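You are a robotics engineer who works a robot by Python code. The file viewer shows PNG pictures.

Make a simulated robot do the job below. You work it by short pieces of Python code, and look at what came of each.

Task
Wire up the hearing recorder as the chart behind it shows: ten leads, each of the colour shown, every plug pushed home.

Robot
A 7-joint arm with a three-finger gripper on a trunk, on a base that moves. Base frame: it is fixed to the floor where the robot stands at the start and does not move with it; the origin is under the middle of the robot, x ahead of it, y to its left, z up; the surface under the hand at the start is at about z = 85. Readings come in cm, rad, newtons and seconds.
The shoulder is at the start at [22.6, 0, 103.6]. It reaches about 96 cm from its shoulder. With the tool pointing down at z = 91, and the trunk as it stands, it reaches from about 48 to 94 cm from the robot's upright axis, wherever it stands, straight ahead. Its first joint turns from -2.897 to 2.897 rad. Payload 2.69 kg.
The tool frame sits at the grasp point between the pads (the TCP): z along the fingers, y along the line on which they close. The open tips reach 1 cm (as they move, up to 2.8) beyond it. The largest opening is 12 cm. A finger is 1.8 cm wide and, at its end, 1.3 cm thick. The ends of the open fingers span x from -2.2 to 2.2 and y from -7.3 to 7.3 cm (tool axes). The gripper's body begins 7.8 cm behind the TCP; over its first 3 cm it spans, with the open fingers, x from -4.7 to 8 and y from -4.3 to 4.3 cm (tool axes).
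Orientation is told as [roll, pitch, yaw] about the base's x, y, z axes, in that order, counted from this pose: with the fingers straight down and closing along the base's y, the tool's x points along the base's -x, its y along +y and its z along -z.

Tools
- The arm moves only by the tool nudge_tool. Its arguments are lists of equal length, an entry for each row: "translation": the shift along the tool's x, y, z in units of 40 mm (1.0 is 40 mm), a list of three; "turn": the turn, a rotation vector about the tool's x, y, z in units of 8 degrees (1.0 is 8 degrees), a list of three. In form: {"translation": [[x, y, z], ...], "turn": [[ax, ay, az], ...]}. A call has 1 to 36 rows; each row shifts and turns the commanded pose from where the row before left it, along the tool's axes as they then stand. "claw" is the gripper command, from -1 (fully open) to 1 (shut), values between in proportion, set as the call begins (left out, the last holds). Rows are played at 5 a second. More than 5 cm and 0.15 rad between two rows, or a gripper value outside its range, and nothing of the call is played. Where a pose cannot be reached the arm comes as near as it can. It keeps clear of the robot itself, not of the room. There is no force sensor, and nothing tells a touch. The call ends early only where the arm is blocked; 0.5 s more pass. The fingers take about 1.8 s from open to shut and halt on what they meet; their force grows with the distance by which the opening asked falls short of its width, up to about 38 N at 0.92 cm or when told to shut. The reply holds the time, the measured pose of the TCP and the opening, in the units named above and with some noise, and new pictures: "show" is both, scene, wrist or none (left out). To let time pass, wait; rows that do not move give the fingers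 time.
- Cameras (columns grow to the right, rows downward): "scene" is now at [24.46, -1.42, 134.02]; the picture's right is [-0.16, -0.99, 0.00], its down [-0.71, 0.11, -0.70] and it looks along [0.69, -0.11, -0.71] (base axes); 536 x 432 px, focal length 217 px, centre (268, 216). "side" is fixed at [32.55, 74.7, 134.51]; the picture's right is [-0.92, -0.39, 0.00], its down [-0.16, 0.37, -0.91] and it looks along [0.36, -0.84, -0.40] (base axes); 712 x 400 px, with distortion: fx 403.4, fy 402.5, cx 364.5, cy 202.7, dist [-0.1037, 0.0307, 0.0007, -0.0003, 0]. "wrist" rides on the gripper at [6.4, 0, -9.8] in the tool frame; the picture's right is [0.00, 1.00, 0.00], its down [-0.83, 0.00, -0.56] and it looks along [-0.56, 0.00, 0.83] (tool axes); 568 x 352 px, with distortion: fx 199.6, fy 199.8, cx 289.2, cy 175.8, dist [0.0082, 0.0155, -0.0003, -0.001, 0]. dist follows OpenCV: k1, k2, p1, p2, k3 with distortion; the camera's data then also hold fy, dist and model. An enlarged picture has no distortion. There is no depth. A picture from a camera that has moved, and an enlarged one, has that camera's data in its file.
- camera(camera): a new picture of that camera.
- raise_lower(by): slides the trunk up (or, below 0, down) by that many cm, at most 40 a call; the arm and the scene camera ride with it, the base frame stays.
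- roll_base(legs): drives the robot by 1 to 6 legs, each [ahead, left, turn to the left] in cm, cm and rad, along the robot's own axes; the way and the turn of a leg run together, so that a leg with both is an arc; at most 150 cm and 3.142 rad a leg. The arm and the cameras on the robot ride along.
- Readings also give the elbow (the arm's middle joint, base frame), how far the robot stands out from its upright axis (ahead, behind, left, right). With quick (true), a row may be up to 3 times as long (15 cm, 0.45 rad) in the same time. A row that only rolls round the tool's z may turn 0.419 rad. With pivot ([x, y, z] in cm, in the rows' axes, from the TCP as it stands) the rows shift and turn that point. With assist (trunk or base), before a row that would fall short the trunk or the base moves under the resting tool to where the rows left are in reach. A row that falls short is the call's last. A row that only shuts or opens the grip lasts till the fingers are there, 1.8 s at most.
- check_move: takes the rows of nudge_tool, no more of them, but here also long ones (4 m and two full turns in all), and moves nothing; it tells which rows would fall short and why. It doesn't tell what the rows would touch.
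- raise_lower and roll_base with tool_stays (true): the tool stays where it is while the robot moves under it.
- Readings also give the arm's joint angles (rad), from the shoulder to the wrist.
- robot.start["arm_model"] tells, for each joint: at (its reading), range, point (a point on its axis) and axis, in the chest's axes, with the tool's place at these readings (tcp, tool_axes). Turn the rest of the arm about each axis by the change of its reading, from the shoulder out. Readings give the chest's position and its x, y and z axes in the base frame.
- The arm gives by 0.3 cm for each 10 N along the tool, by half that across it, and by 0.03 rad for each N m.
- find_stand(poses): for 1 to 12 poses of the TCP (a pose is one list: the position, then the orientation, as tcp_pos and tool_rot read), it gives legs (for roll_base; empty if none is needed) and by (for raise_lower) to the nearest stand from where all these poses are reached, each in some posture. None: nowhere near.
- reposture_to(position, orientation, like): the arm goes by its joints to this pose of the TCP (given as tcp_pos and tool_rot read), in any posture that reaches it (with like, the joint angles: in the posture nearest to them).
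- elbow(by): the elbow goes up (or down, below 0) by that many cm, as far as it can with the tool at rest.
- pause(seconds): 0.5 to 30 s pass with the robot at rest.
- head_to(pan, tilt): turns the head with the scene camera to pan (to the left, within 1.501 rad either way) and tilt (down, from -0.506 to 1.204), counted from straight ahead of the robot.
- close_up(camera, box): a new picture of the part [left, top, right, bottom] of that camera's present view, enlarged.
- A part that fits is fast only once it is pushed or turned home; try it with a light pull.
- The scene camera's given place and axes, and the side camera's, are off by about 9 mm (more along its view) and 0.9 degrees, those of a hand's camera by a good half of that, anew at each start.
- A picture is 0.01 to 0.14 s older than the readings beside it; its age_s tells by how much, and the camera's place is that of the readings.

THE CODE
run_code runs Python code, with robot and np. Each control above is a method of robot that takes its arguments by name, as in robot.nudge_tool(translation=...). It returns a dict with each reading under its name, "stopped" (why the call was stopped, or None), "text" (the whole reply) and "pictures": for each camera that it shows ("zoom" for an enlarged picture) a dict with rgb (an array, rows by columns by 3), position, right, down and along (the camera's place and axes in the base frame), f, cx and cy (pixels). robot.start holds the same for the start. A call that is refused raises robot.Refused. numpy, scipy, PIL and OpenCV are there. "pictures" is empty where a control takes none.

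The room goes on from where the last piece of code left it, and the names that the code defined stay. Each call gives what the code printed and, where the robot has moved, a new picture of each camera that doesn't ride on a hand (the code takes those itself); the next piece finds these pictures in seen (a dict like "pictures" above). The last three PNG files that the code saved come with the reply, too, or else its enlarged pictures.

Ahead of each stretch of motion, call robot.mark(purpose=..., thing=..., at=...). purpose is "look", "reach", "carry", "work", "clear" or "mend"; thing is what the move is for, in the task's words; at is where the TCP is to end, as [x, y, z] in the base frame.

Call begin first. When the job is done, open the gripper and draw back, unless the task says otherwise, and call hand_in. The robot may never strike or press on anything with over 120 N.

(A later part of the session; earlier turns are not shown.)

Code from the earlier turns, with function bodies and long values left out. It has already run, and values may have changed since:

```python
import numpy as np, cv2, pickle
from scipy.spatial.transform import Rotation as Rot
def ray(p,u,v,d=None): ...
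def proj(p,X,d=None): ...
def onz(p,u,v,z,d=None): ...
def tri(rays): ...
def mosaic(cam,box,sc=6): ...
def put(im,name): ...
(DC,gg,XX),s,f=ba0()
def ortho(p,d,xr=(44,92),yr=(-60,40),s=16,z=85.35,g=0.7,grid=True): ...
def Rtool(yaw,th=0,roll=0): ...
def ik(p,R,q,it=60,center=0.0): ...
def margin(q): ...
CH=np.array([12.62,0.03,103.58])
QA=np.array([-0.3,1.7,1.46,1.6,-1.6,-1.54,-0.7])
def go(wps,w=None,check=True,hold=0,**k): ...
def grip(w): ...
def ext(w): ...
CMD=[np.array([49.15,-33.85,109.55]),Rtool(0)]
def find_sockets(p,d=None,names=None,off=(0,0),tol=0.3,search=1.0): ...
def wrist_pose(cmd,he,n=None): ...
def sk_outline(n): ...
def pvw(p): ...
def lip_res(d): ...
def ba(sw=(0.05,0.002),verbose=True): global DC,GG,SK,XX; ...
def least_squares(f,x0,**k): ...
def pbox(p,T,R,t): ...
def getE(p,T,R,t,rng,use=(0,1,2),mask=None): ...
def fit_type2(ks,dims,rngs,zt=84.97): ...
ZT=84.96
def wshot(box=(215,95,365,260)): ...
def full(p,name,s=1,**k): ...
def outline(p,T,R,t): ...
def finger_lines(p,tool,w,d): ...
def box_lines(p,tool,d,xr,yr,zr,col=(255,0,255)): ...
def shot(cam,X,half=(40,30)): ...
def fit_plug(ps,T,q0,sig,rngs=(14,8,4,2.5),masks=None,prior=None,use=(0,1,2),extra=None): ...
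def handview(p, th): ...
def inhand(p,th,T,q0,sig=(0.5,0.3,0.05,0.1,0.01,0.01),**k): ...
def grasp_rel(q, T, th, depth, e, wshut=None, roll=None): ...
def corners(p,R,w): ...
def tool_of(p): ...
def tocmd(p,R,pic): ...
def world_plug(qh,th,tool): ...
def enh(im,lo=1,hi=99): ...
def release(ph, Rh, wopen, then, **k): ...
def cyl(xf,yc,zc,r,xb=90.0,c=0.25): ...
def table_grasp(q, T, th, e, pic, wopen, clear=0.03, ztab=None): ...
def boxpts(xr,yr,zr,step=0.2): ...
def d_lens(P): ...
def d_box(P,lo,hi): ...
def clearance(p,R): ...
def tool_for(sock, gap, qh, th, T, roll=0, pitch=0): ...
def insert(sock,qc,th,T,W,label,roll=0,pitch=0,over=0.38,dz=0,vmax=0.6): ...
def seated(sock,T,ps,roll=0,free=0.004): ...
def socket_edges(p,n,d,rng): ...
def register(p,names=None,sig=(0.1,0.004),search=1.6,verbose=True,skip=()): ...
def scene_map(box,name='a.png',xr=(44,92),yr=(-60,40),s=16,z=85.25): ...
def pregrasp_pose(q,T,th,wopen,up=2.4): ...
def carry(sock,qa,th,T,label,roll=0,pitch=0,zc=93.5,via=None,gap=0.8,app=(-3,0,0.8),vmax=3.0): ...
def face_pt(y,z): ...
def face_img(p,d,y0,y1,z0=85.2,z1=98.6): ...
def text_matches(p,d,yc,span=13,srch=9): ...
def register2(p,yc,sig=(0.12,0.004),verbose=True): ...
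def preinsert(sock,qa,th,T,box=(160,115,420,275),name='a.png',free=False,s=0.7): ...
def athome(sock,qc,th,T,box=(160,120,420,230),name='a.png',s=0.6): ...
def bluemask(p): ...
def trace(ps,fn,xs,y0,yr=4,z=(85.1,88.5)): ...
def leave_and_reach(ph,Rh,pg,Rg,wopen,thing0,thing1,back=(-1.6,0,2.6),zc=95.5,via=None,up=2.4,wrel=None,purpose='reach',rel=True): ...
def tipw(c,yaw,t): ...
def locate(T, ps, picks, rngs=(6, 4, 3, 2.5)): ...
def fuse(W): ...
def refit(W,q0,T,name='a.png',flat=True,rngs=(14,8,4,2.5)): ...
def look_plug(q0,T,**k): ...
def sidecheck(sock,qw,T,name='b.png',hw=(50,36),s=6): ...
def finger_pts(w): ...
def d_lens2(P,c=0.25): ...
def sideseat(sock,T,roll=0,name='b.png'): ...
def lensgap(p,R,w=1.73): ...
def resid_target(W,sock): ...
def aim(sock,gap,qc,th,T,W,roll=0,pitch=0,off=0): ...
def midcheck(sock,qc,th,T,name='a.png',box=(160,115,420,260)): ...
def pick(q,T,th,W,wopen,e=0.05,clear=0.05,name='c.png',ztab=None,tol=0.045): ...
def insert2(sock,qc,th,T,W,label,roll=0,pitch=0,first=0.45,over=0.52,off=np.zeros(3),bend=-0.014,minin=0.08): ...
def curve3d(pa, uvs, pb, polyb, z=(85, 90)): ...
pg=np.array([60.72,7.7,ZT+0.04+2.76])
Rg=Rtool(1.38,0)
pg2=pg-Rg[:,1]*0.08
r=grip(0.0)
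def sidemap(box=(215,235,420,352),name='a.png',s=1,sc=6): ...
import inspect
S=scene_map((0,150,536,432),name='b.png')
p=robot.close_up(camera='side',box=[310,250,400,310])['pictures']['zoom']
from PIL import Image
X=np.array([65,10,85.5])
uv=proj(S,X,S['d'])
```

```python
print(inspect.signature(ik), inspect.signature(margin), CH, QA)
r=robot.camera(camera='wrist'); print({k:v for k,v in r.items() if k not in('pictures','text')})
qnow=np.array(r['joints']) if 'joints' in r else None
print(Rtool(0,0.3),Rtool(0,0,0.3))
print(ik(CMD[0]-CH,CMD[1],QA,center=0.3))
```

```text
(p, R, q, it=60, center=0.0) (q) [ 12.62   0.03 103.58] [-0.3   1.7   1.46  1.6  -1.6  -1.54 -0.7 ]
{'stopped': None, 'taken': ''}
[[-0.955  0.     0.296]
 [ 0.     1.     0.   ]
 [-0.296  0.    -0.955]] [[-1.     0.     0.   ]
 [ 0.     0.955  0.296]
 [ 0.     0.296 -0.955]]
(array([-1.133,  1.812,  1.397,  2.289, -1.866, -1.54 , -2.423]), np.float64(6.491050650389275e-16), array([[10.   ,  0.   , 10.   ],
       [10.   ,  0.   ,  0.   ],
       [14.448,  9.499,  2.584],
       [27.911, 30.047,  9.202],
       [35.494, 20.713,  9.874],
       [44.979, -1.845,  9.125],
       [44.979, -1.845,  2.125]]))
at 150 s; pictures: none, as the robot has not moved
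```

```python
q0=ik(CMD[0]-CH,CMD[1],QA,center=0.3)[0]
def lean(yaw,t,az):
    # hand with yaw, then fingers leaned by t toward azimuth az
    a=np.array([np.sin(az),-np.cos(az),0.0])
    return Rot.from_rotvec(a*t).as_matrix()@Rtool(yaw,0)
print(lean(0,0.3,0)[:,2])
for z in (100,106,112,118):
    for yaw in (1.2,0.8,0.4,0,-0.6,-1.2):
        out=[]
        for t in (0,15,30,45):
            best=None
            for az in (-1.2,-0.6,0,0.6):
                R=lean(yaw,np.radians(t),az); p=np.array([58,3,z])-R[:,2]*2
                q,e,_=ik(p-CH,R,q0,center=0.3)
                m=margin(q) if e<1e-3 else -9
                if best is None or m>best[0]: best=(round(float(m),2),az)
            out.append(best)
        print(z,yaw,out)
```

```text
[ 0.296  0.    -0.955]
Traceback (most recent call last):
  File "code82", line 16, in <module>
    if best is None or m>best[0]: best=(round(float(m),2),az)
                                              ~~~~~^^^
TypeError: only length-1 arrays can be converted to Python scalars
at 150 s; pictures: none, as the robot has not moved
```

```python
print(margin(q0))
for z in (100,106,112,118):
    for yaw in (1.2,0.8,0.4,0,-0.6,-1.2):
        out=[]
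        for t in (0,15,30,45):
            best=None
            for az in (-1.2,-0.6,0,0.6):
                R=lean(yaw,np.radians(t),az); p=np.array([58,3,z])-R[:,2]*2
                q,e,_=ik(p-CH,R,q0,center=0.3)
                m=np.min(margin(q)) if e<1e-3 else -9
                if best is None or m>best[0]: best=(round(float(m),2),az)
            out.append(best)
        print(z,yaw,out)
```

```text
[1.73  0.352 1.169 0.277 0.996 0.467 0.579]
100 1.2 [(0.23, 0.6), (0.37, -1.2), (0.36, -1.2), (0.33, -1.2)]
100 0.8 [(0.25, -1.2), (0.39, -1.2), (0.36, -1.2), (0.33, -1.2)]
100 0.4 [(0.25, 0.6), (0.38, -1.2), (0.36, -1.2), (0.33, -1.2)]
100 0 [(0.25, -1.2), (0.38, -1.2), (0.36, -1.2), (0.33, -1.2)]
100 -0.6 [(0.25, -1.2), (0.38, -1.2), (0.36, -1.2), (0.33, -1.2)]
100 -1.2 [(0.25, -1.2), (0.38, -1.2), (0.36, -1.2), (0.33, -1.2)]
106 1.2 [(0.17, -1.2), (0.3, -1.2), (0.44, -1.2), (0.42, -1.2)]
106 0.8 [(0.16, 0.6), (0.3, -1.2), (0.42, -1.2), (0.42, -1.2)]
106 0.4 [(0.16, -1.2), (0.3, -0.6), (0.41, -1.2), (0.42, -1.2)]
106 0 [(0.16, -1.2), (0.3, -0.6), (0.41, -1.2), (0.42, -1.2)]
106 -0.6 [(0.16, -1.2), (0.3, -0.6), (0.41, -1.2), (0.42, -1.2)]
106 -1.2 [(0.16, -1.2), (0.3, -0.6), (0.41, -1.2), (0.42, -1.2)]
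112 1.2 [(0.07, 0.6), (0.22, -1.2), (0.35, -1.2), (0.46, -1.2)]
112 0.8 [(0.07, -1.2), (0.22, -0.6), (0.37, -0.6), (0.43, -1.2)]
112 0.4 [(0.06, 0.6), (0.22, -0.6), (0.37, -0.6), (0.42, -1.2)]
112 0 [(0.06, 0.6), (0.22, -0.6), (0.37, -0.6), (0.42, -1.2)]
112 -0.6 [(0.06, 0.6), (0.22, -0.6), (0.37, -0.6), (0.42, -1.2)]
112 -1.2 [(0.06, 0.6), (0.22, -0.6), (0.37, -0.6), (0.42, -1.2)]
118 1.2 [(-9.0, -1.2), (0.12, -0.6), (0.26, -0.6), (0.42, -0.6)]
118 0.8 [(-9.0, -1.2), (0.13, -0.6), (0.28, -0.6), (0.42, -0.6)]
118 0.4 [(-9.0, -1.2), (0.13, -0.6), (0.28, -0.6), (0.42, -0.6)]
118 0 [(-9.0, -1.2), (0.13, -0.6), (0.28, -0.6), (0.42, -0.6)]
118 -0.6 [(-9.0, -1.2), (0.13, -0.6), (0.28, -0.6), (0.42, -0.6)]
118 -1.2 [(-9.0, -1.2), (0.13, -0.6), (0.28, -0.6), (0.42, -0.6)]
at 150 s; pictures: none, as the robot has not moved
```

```python
def tipl(c,yaw,t,az):
    R=lean(yaw,np.radians(t),az); return (np.array(c,float)-R[:,2]*2.0,R)
wps=[tipl([57.3,-1.5,96],1.22,10,-1.2),tipl([58,1,105],1.2,22,-1.2),tipl([59,4,111],1.15,30,-1.0)]
robot.mark(purpose='work',thing='draw the purple lead out of the heap',at=wps[-1][0].tolist())
r=go(wps,vmax=1.6,rad=4,acc=0.4,dec=0.4)
print(r['text'][:400])
D=sidemap(box=(215,150,460,352))
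```

```text
t 154.3 tcp [ 58.74   4.85 112.94] err [0.28  0.009 0.208] rot err [0.004 0.003 0.004] w 0.31 q [-1.4   1.73  0.8   2.01 -2.2  -1.65 -2.02] 
time_s: 154.3
tcp_pos: [58.74, 4.85, 112.94]
tool_rot: [-0.445, 0.275, 1.092]
width: 0.31
joint angles: [-1.405, 1.733, 0.796, 2.007, -2.204, -1.648, -2.023]
elbow: [31.01, 34.3, 111.65]
joints allow a turn about the tool's z of: [5.236, -1.047]
trunk travel left (down, up): [-61.3, 0.0]
robot x, y, heading: [-0.23, 0.07, -0.001]
stands out: [61.2, 30.6, 40.8, 30.6]
chest position: [12.59, 0.02, 1
at 155 s; pictures: scene, side, a.png
```

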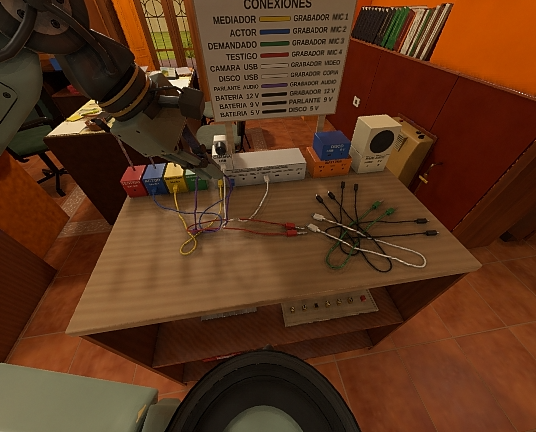

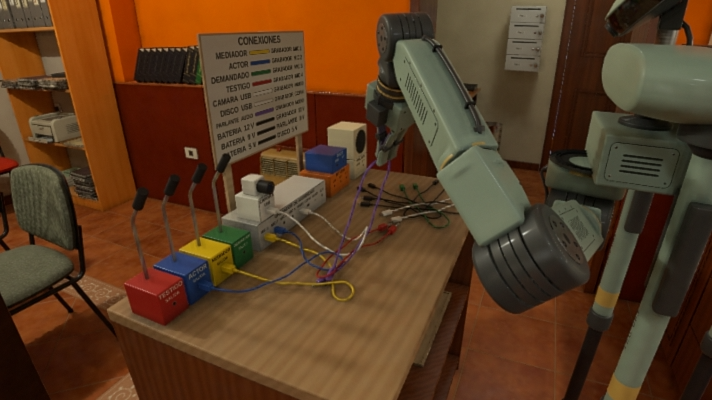

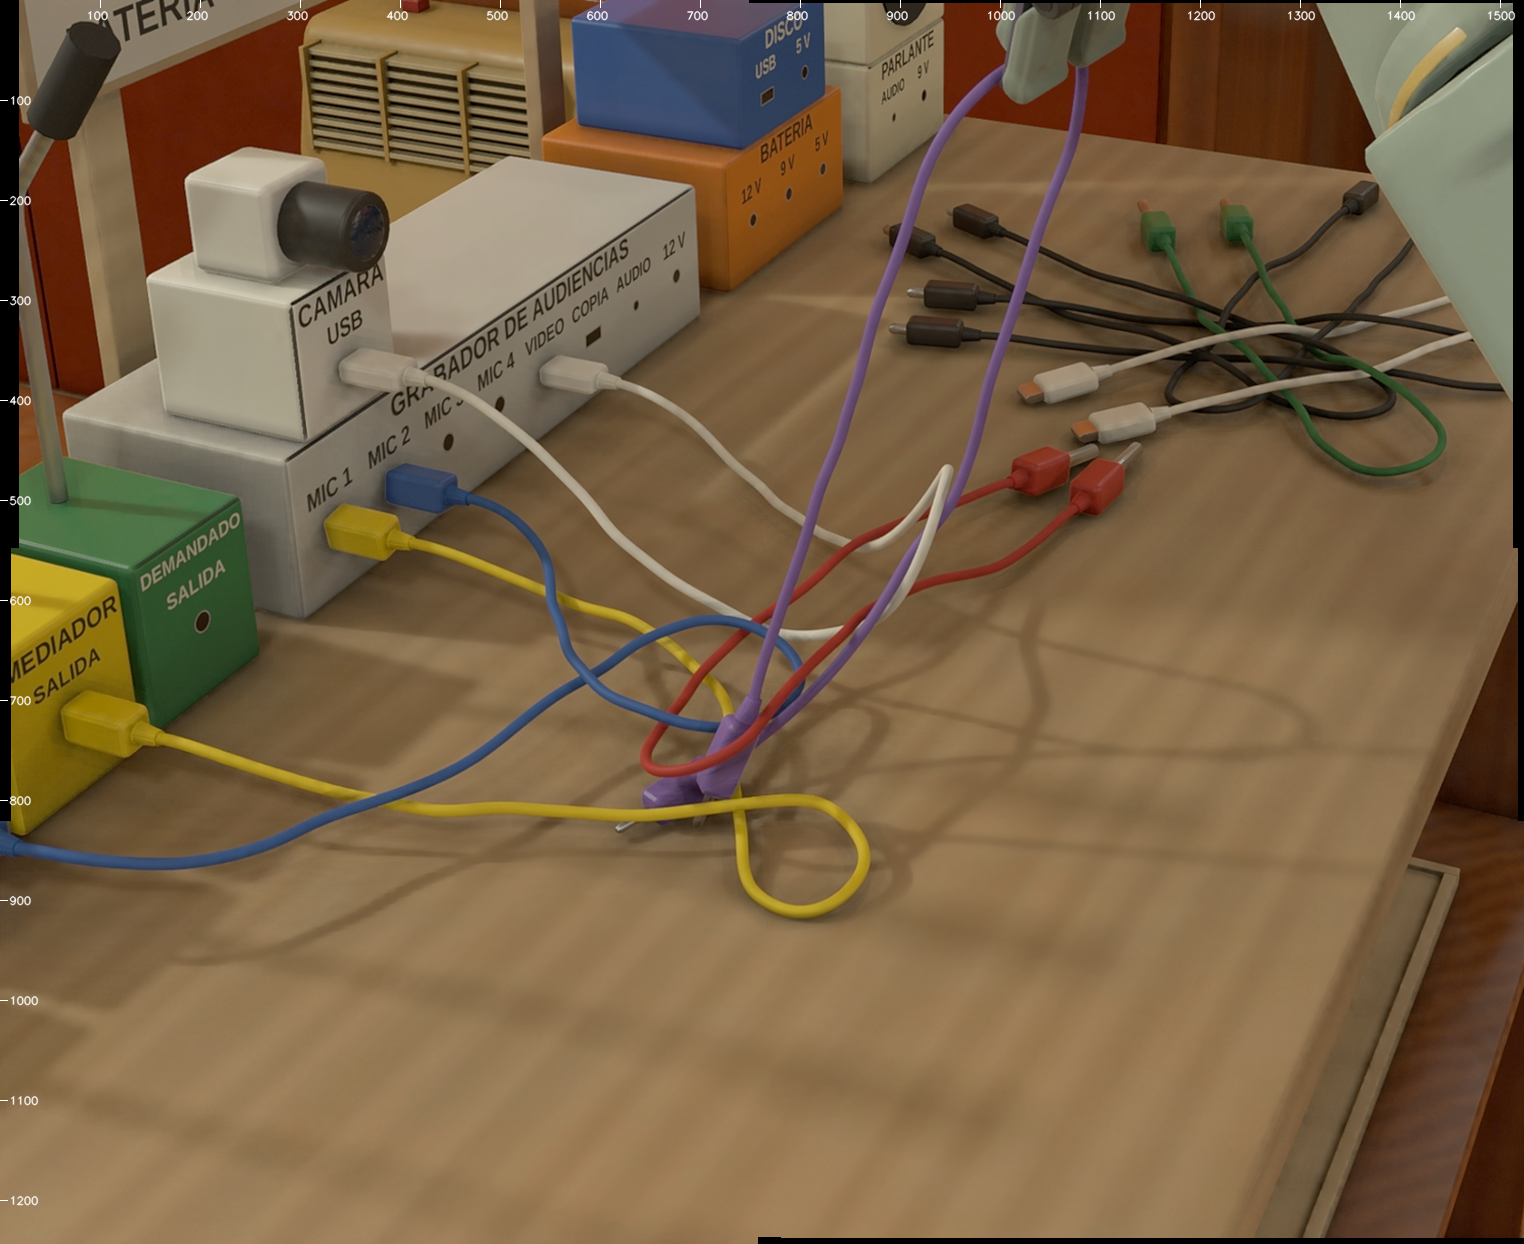

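```python
wps=[tipl([58,3,116],1.1,36,-0.85),tipl([56.5,2,120.5],1.0,42,-0.7)]
r=go(wps,vmax=1.3,rad=4,acc=0.4,dec=0.4)
D=sidemap(box=(260,130,440,320))
```

```text
t 157.1 tcp [ 55.6    2.93 122.27] err [0.124 0.068 0.284] rot err [ 0.002  0.003 -0.   ] w 0.31 q [-1.44  1.78  0.54  2.04 -2.18 -1.58 -1.96]
at 162 s; pictures: scene, side, a.png
```

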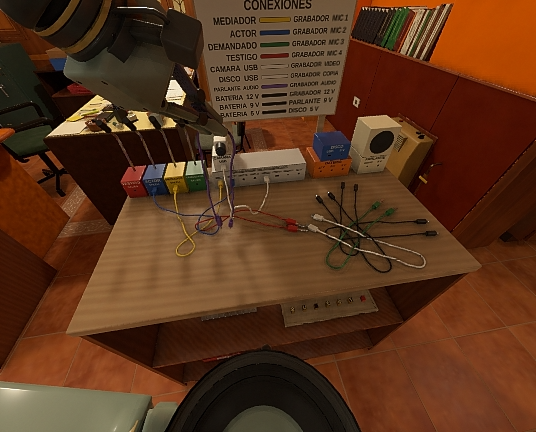

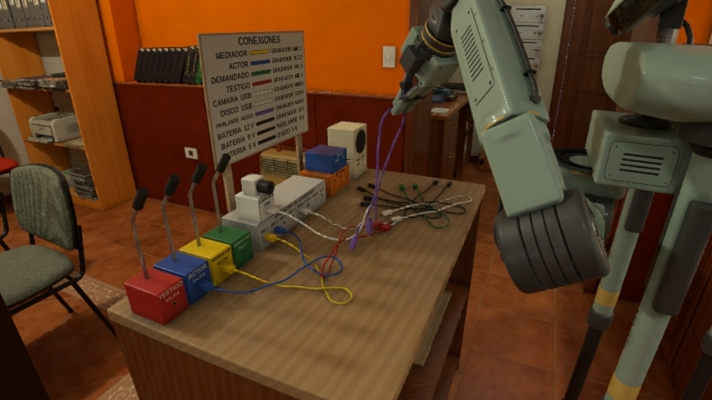

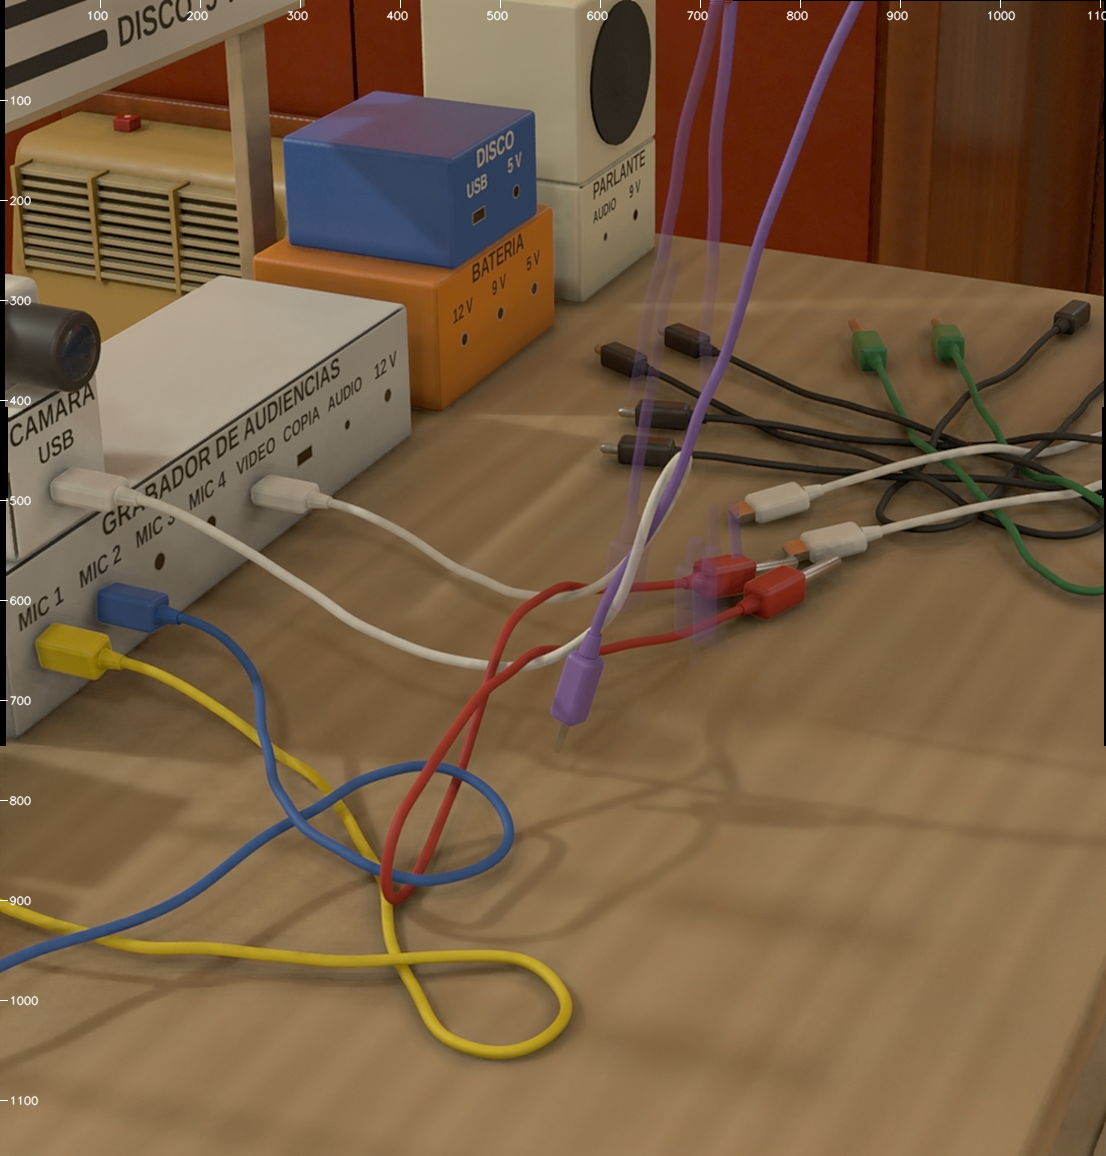

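```python
p=robot.close_up(camera='scene',box=[180,170,280,250])['pictures']['zoom']
Image.fromarray(p['rgb']).resize((1200,960),Image.LANCZOS).save('a.png')
p=robot.close_up(camera='side',box=[310,190,400,290])['pictures']['zoom']
Image.fromarray(p['rgb']).resize((990,1100),Image.LANCZOS).save('b.png')
W=robot.camera(camera='wrist')['pictures']['wrist']
Image.fromarray(W['rgb']).resize((1136,704),Image.LANCZOS).save('c.png')
```

```text
at 169 s; pictures: a.png, b.png, c.png
```

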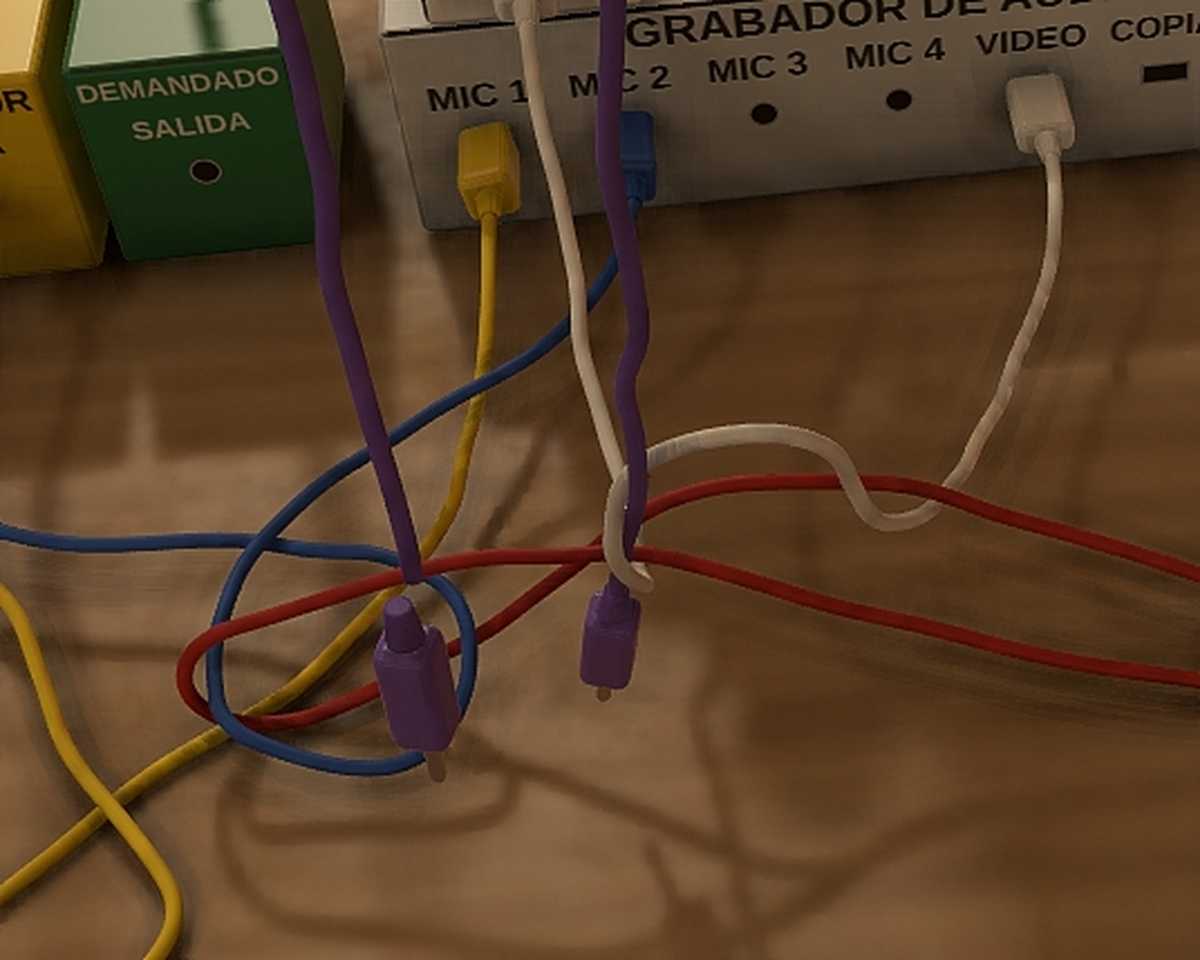

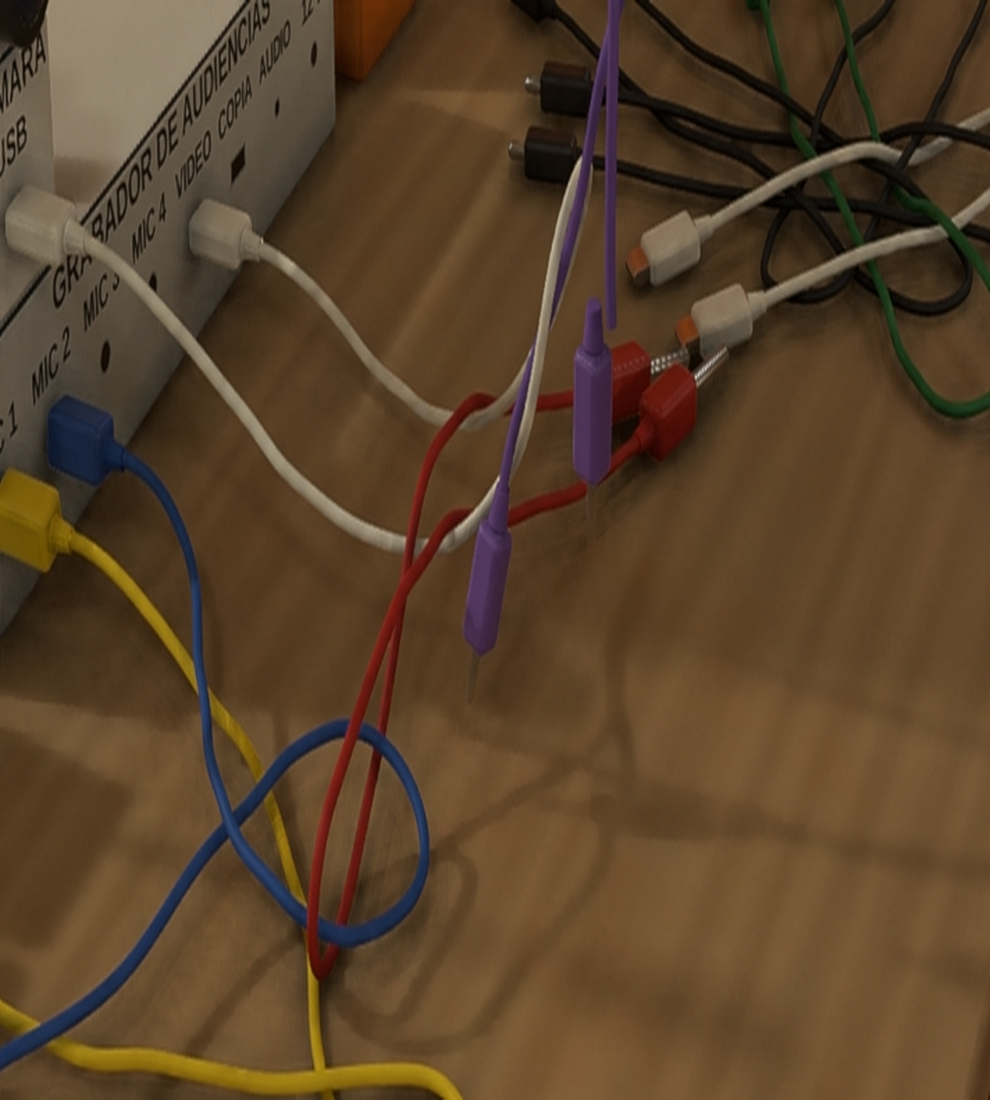

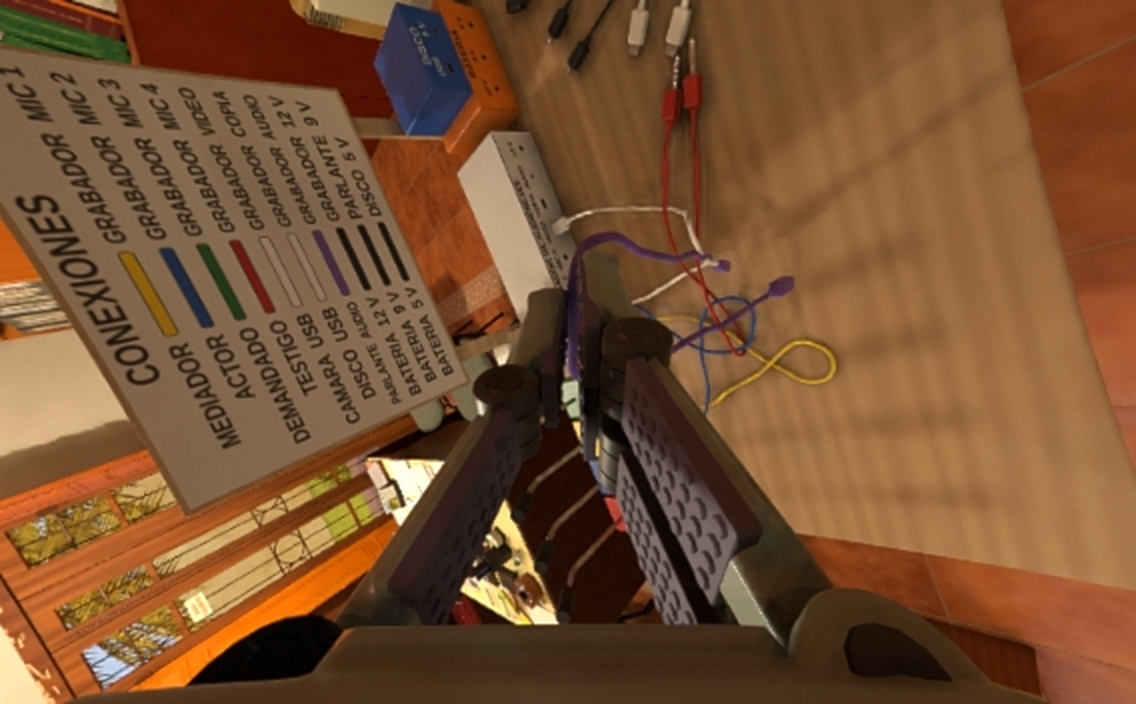

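```python
wps=[tipl([57.5,-0.5,125],0.95,48,-0.65),tipl([58.5,-3,129],0.9,54,-0.6)]
q=ik(CMD[0]-CH,CMD[1],q0,center=0.3)[0]
for p,R in wps:
    q,e,J=ik(p-CH,R,q,center=0.3); print(q,e,margin(q).min())
r=go(wps,vmax=1.1,rad=4,acc=0.4,dec=0.4)
p=robot.close_up(camera='side',box=[290,150,440,300])['pictures']['zoom']; print(p['rgb'].shape)
Image.fromarray(p['rgb']).resize((p['rgb'].shape[1]*2,p['rgb'].shape[0]*2),Image.LANCZOS).save('b.png')
p=robot.close_up(camera='scene',box=[165,140,325,268])['pictures']['zoom']
Image.fromarray(p['rgb']).resize((1200,960),Image.LANCZOS).save('a.png')
```

```text
[-1.36   1.824  0.47   2.006 -2.111 -1.555 -1.988] 6.726691080291665e-16 0.34068525149438766
[-1.276  1.867  0.421  1.979 -2.009 -1.533 -2.004] 1.3638943018251328e-15 0.2970645343428129
t 176.5 tcp [ 57.5   -1.88 130.45] err [0.335 0.206 0.274] rot err [0.004 0.002 0.004] w 0.31 q [-1.36  1.91  0.46  1.97 -2.07 -1.46 -1.96] 
(398, 712, 3)
at 179 s; pictures: scene, side, b.png, a.png
```

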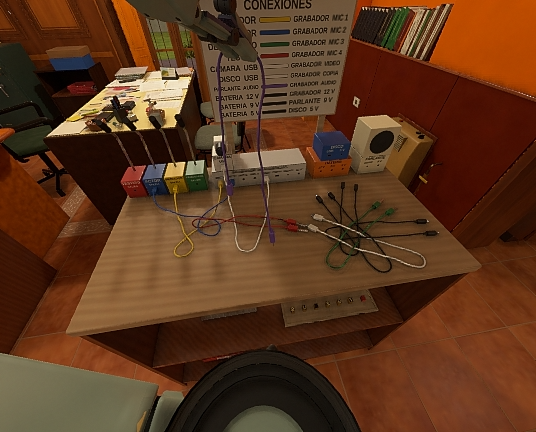

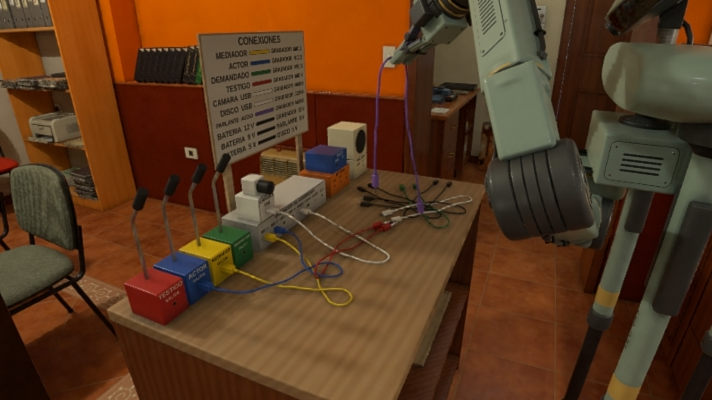

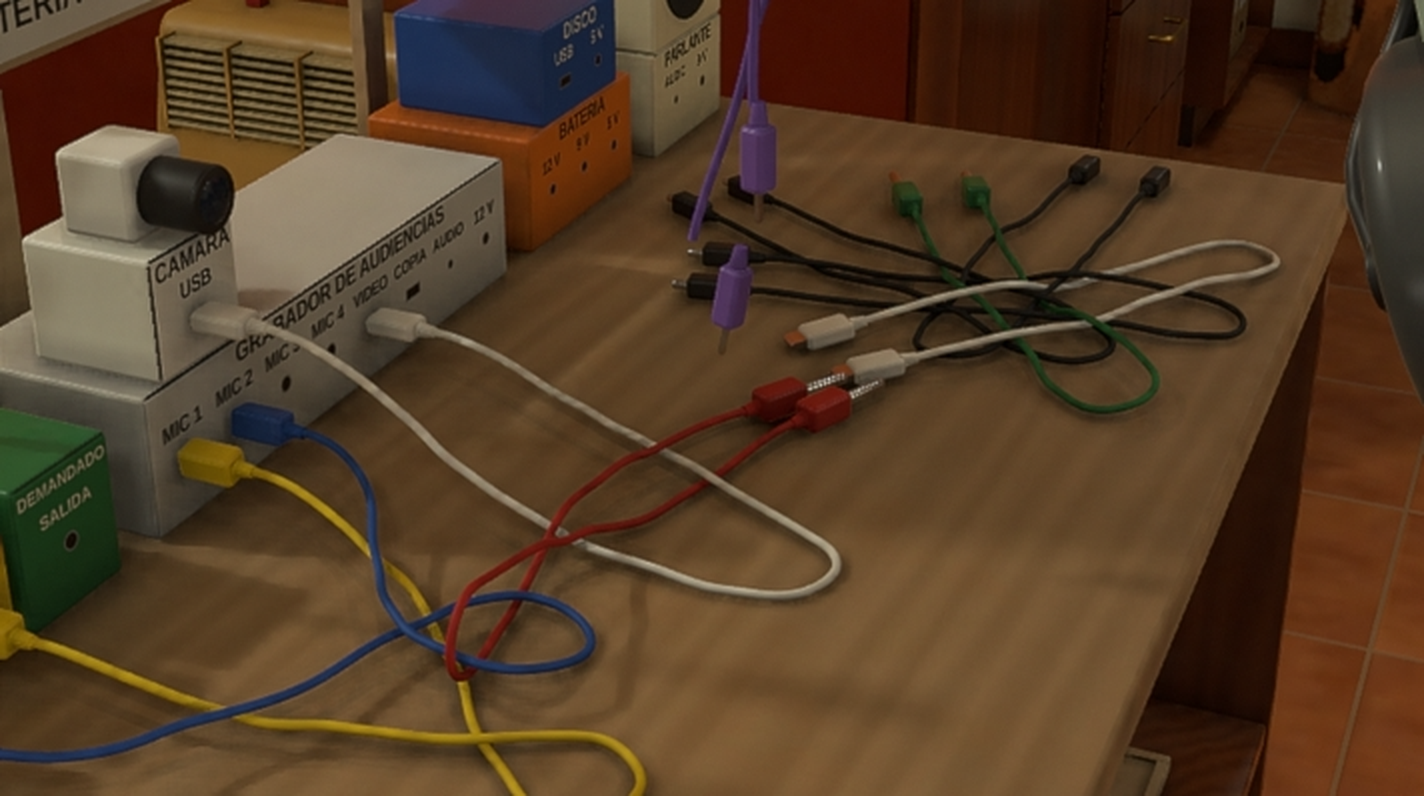

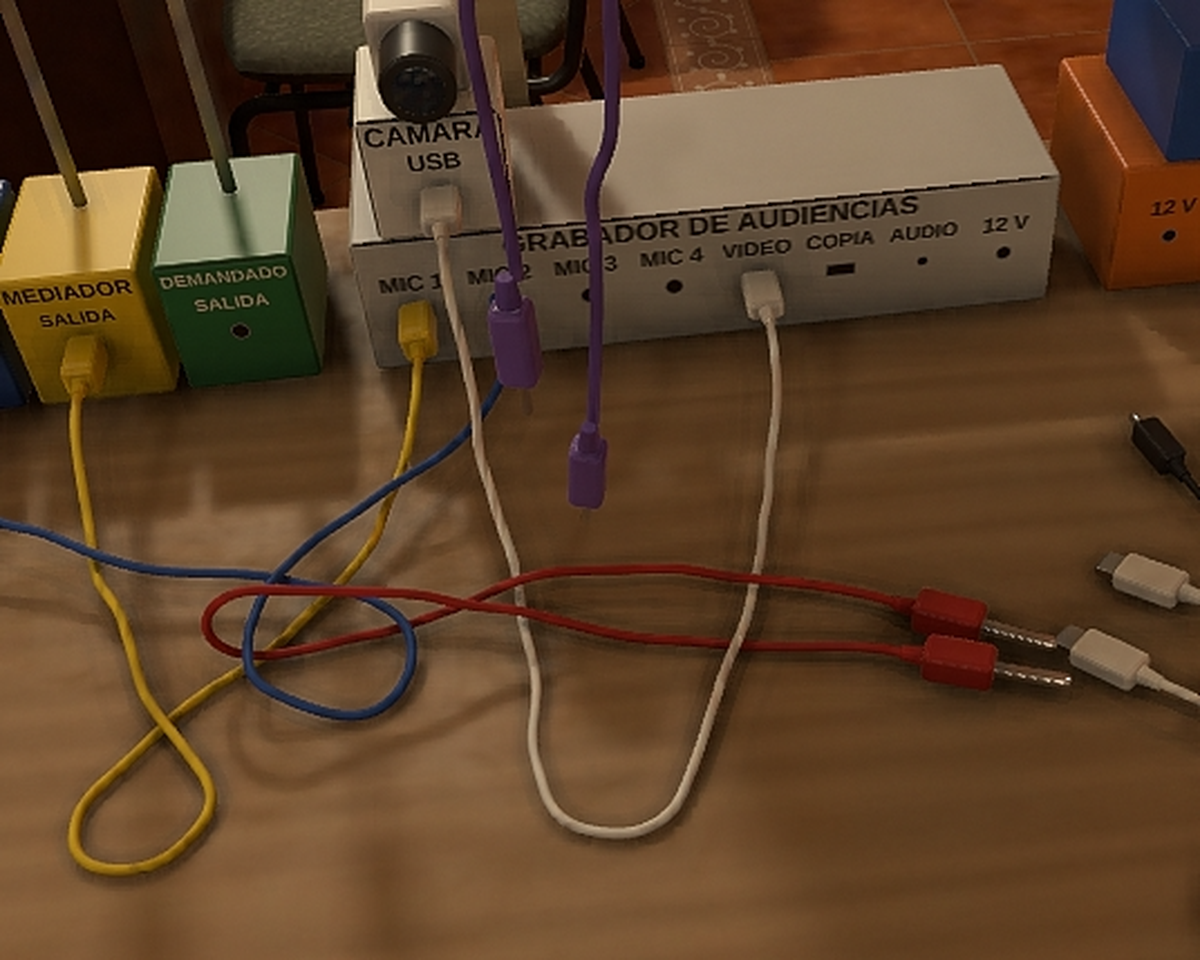

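```python
S=scene_map((60,150,490,345),name='a.png')
pts=[]
for i in range(6):
    p=robot.camera(camera='side')['pictures']['side']; pts.append(p['rgb'][40:240,350:440].copy())
Image.fromarray(np.hstack(pts)).resize((6*90*3,600),Image.LANCZOS).save('b.png')
```

```text
at 200 s; pictures: a.png, b.png
```

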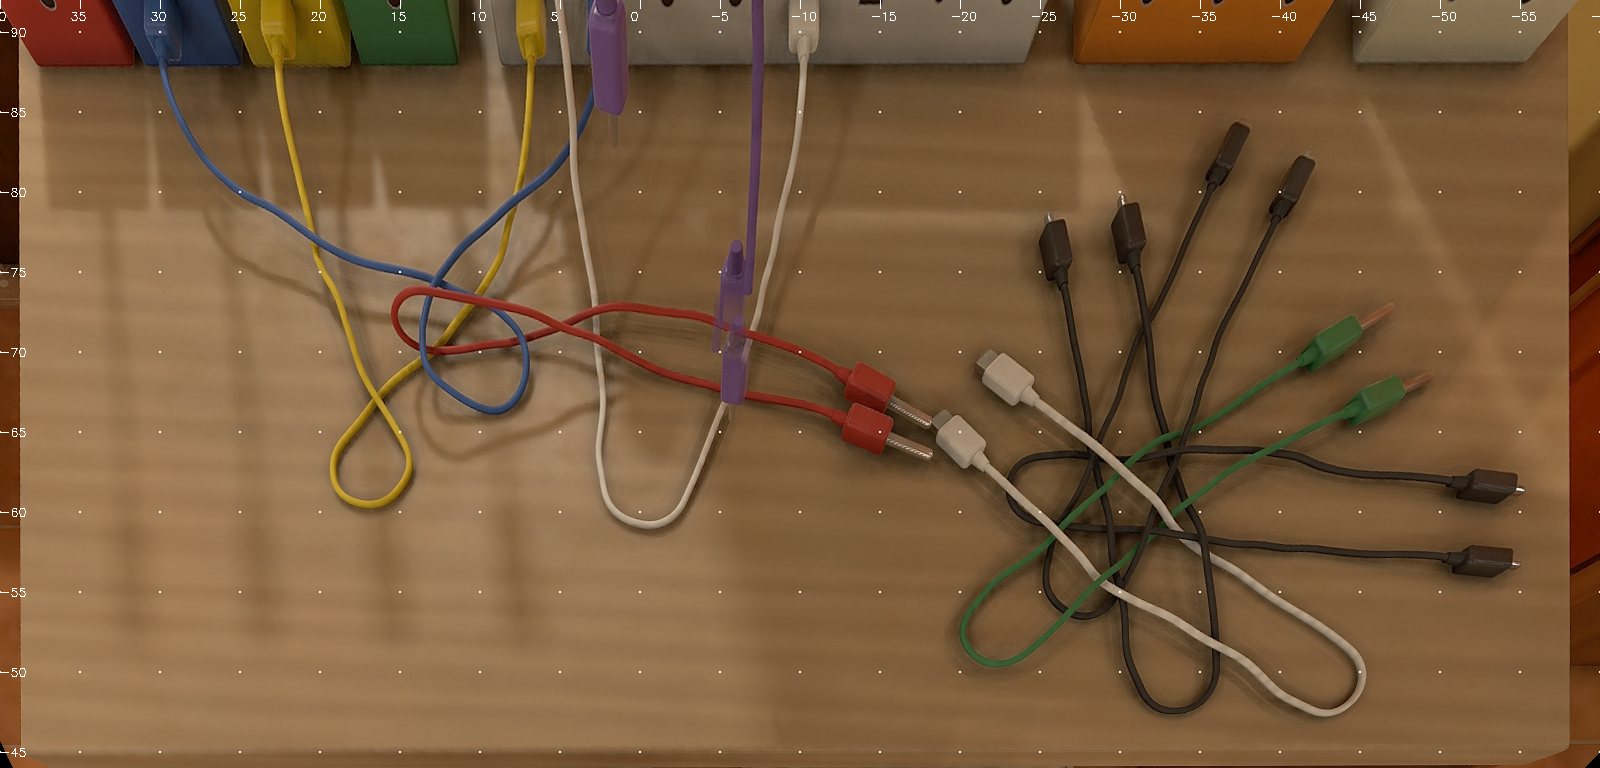

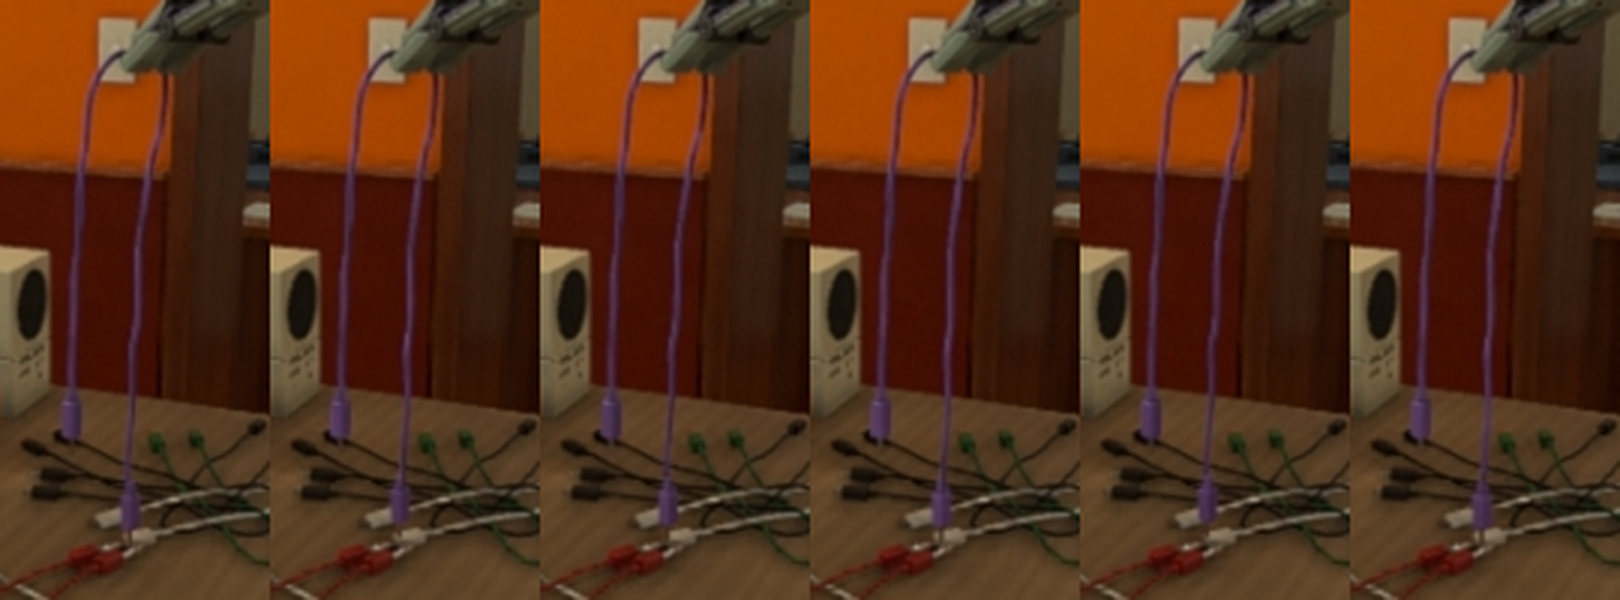

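```python
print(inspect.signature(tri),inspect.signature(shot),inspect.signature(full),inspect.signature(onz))
D=mosaic('side',[350,40,440,240],sc=6); D['d']=DC['D'].copy(); full(D,'a.png',s=1,grid=100)
S2=mosaic('scene',[200,20,300,250],sc=6); S2['d']=S['d'].copy(); full(S2,'b.png',s=1,grid=100)
```

```text
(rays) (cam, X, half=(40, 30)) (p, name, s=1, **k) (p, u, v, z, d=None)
at 214 s; pictures: a.png, b.png
```

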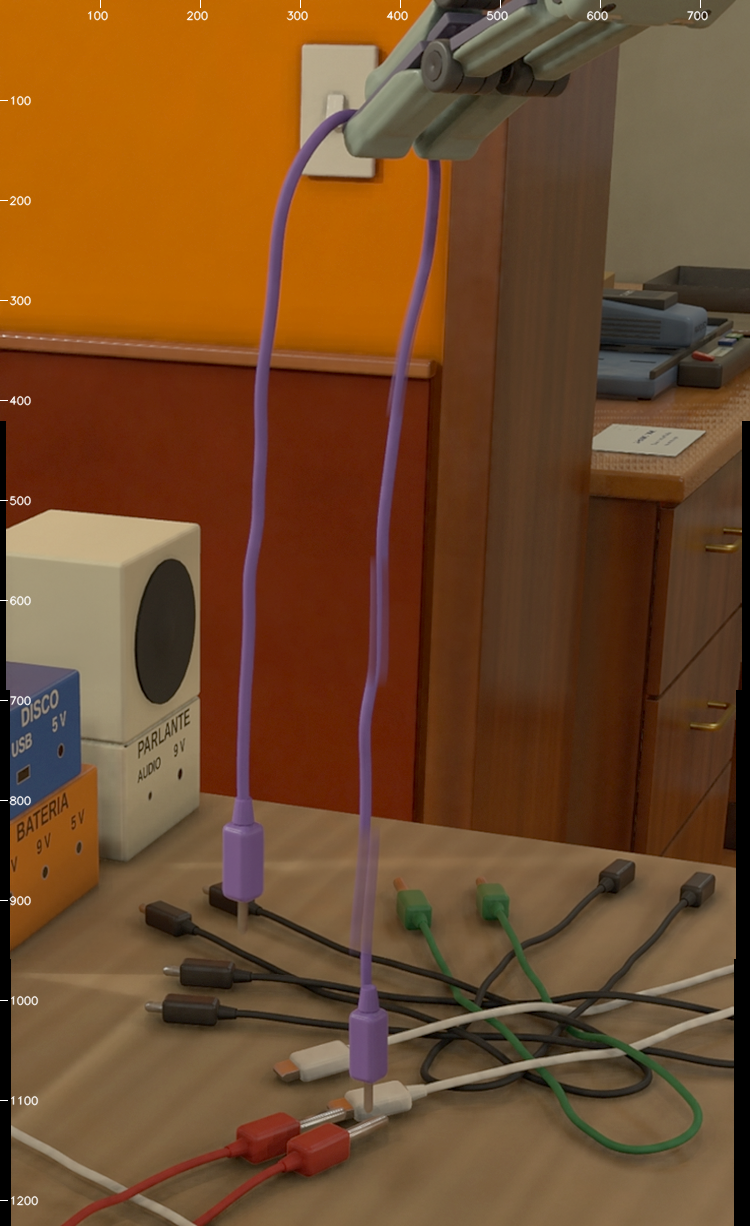

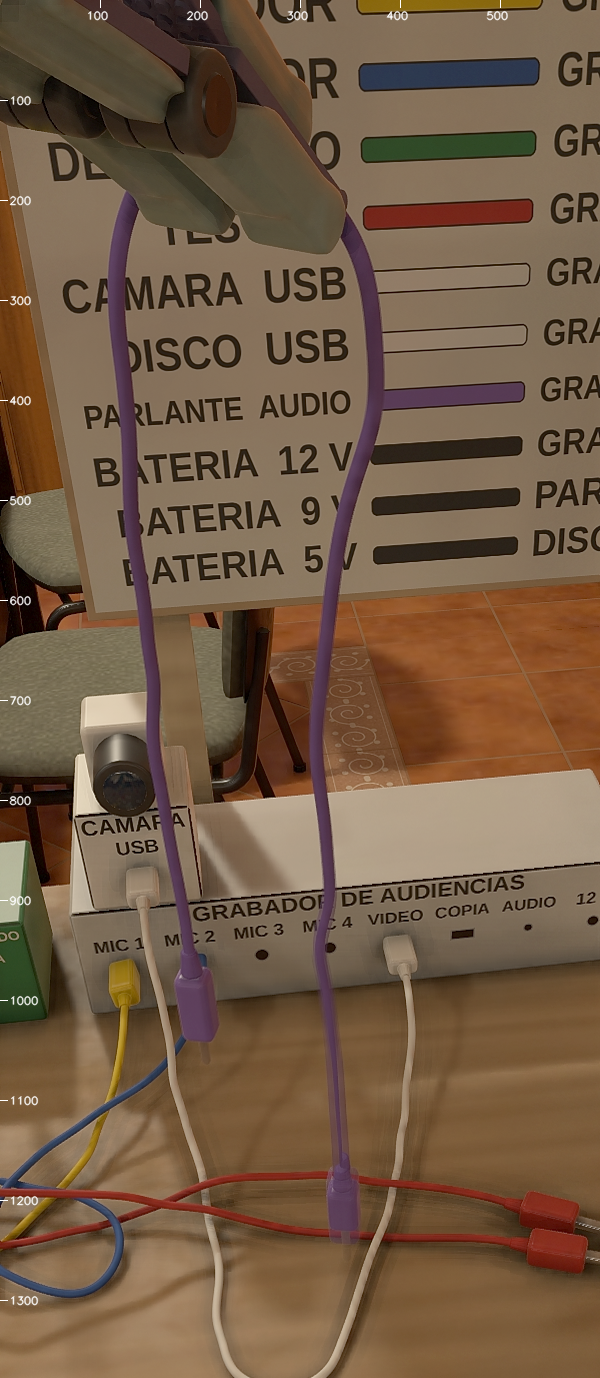

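```python
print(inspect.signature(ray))
for a,b in (((242,932),(206,1064)),((368,1115),(346,1245))):
    print(tri([ray(D,*a,D['d']),ray(S2,*b,S2['d'])]))
def chk(wps,q=None):
    q=ik(CMD[0]-CH,CMD[1],QA if q is None else q,center=0.3)[0]
    for p,R in wps:
        q,e,J=ik(p-CH,R,q,center=0.3); print(np.round(p,1),np.round(q,2),round(float(e),4),round(float(margin(q).min()),2))
wps=[tipl([55,1,124.5],0.35,44,-0.6),tipl([53.5,4,119],0.0,34,-0.6),tipl([53,10,113],-0.2,24,-0.6),tipl([53,21,107],-0.35,12,-0.6),tipl([53,30,98],-0.45,3,-0.6),tipl([53,34,90],-0.5,0,0),tipl([53,34.5,86.0],-0.5,0,0)]
chk(wps,q)
```

```text
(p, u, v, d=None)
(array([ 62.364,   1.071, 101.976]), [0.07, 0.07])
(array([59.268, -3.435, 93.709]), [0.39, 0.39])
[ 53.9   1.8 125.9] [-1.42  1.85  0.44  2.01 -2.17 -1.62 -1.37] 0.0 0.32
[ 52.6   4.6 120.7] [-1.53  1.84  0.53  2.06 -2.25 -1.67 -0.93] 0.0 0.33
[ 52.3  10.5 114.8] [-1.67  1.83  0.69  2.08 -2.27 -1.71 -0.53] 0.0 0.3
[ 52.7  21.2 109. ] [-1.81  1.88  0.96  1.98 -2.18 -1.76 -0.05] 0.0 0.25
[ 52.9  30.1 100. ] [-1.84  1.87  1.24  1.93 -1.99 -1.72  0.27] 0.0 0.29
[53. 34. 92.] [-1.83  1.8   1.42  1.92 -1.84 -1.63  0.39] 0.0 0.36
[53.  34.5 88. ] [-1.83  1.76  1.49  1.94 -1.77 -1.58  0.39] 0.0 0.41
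at 214 s; pictures: none, as the robot has not moved
```

```python
wps=[tipl([55.3,0.5,124.5],0.4,44,-0.6),tipl([54,3,119],0.0,34,-0.6),tipl([53.5,8.5,112.5],-0.25,24,-0.6),tipl([53.5,20,107],-0.4,12,-0.6),tipl([53.5,29.5,98],-0.5,3,-0.6),tipl([53.5,33.5,90],-0.5,0,0),tipl([53.5,34,86.1],-0.5,0,0)]
robot.mark(purpose='carry',thing='purple lead, laid aside until its turn',at=wps[-1][0].tolist())
r=go(wps,vmax=2.0,wmax=0.1,rad=5,acc=0.3,dec=0.4)
S=scene_map((60,150,490,345),name='a.png')
D=sidemap(box=(230,215,440,400),name='b.png')
```

```text
t 222.7 tcp [53.56 34.18 88.83] err [0.06  0.237 0.285] rot err [ 0.005  0.002 -0.   ] w 0.31 q [-1.81  1.7   1.43  1.93 -1.74 -1.66  0.36] 
t 223.4 tcp [53.46 34.19 88.26] err [-0.04  0.19  0.16] rot err [ 0.005  0.002 -0.   ] w 0.31 q [-1.81  1.69  1.44  1.93 -1.73 -1.66  0.36]
at 223 s; pictures: scene, side, a.png, b.png
```

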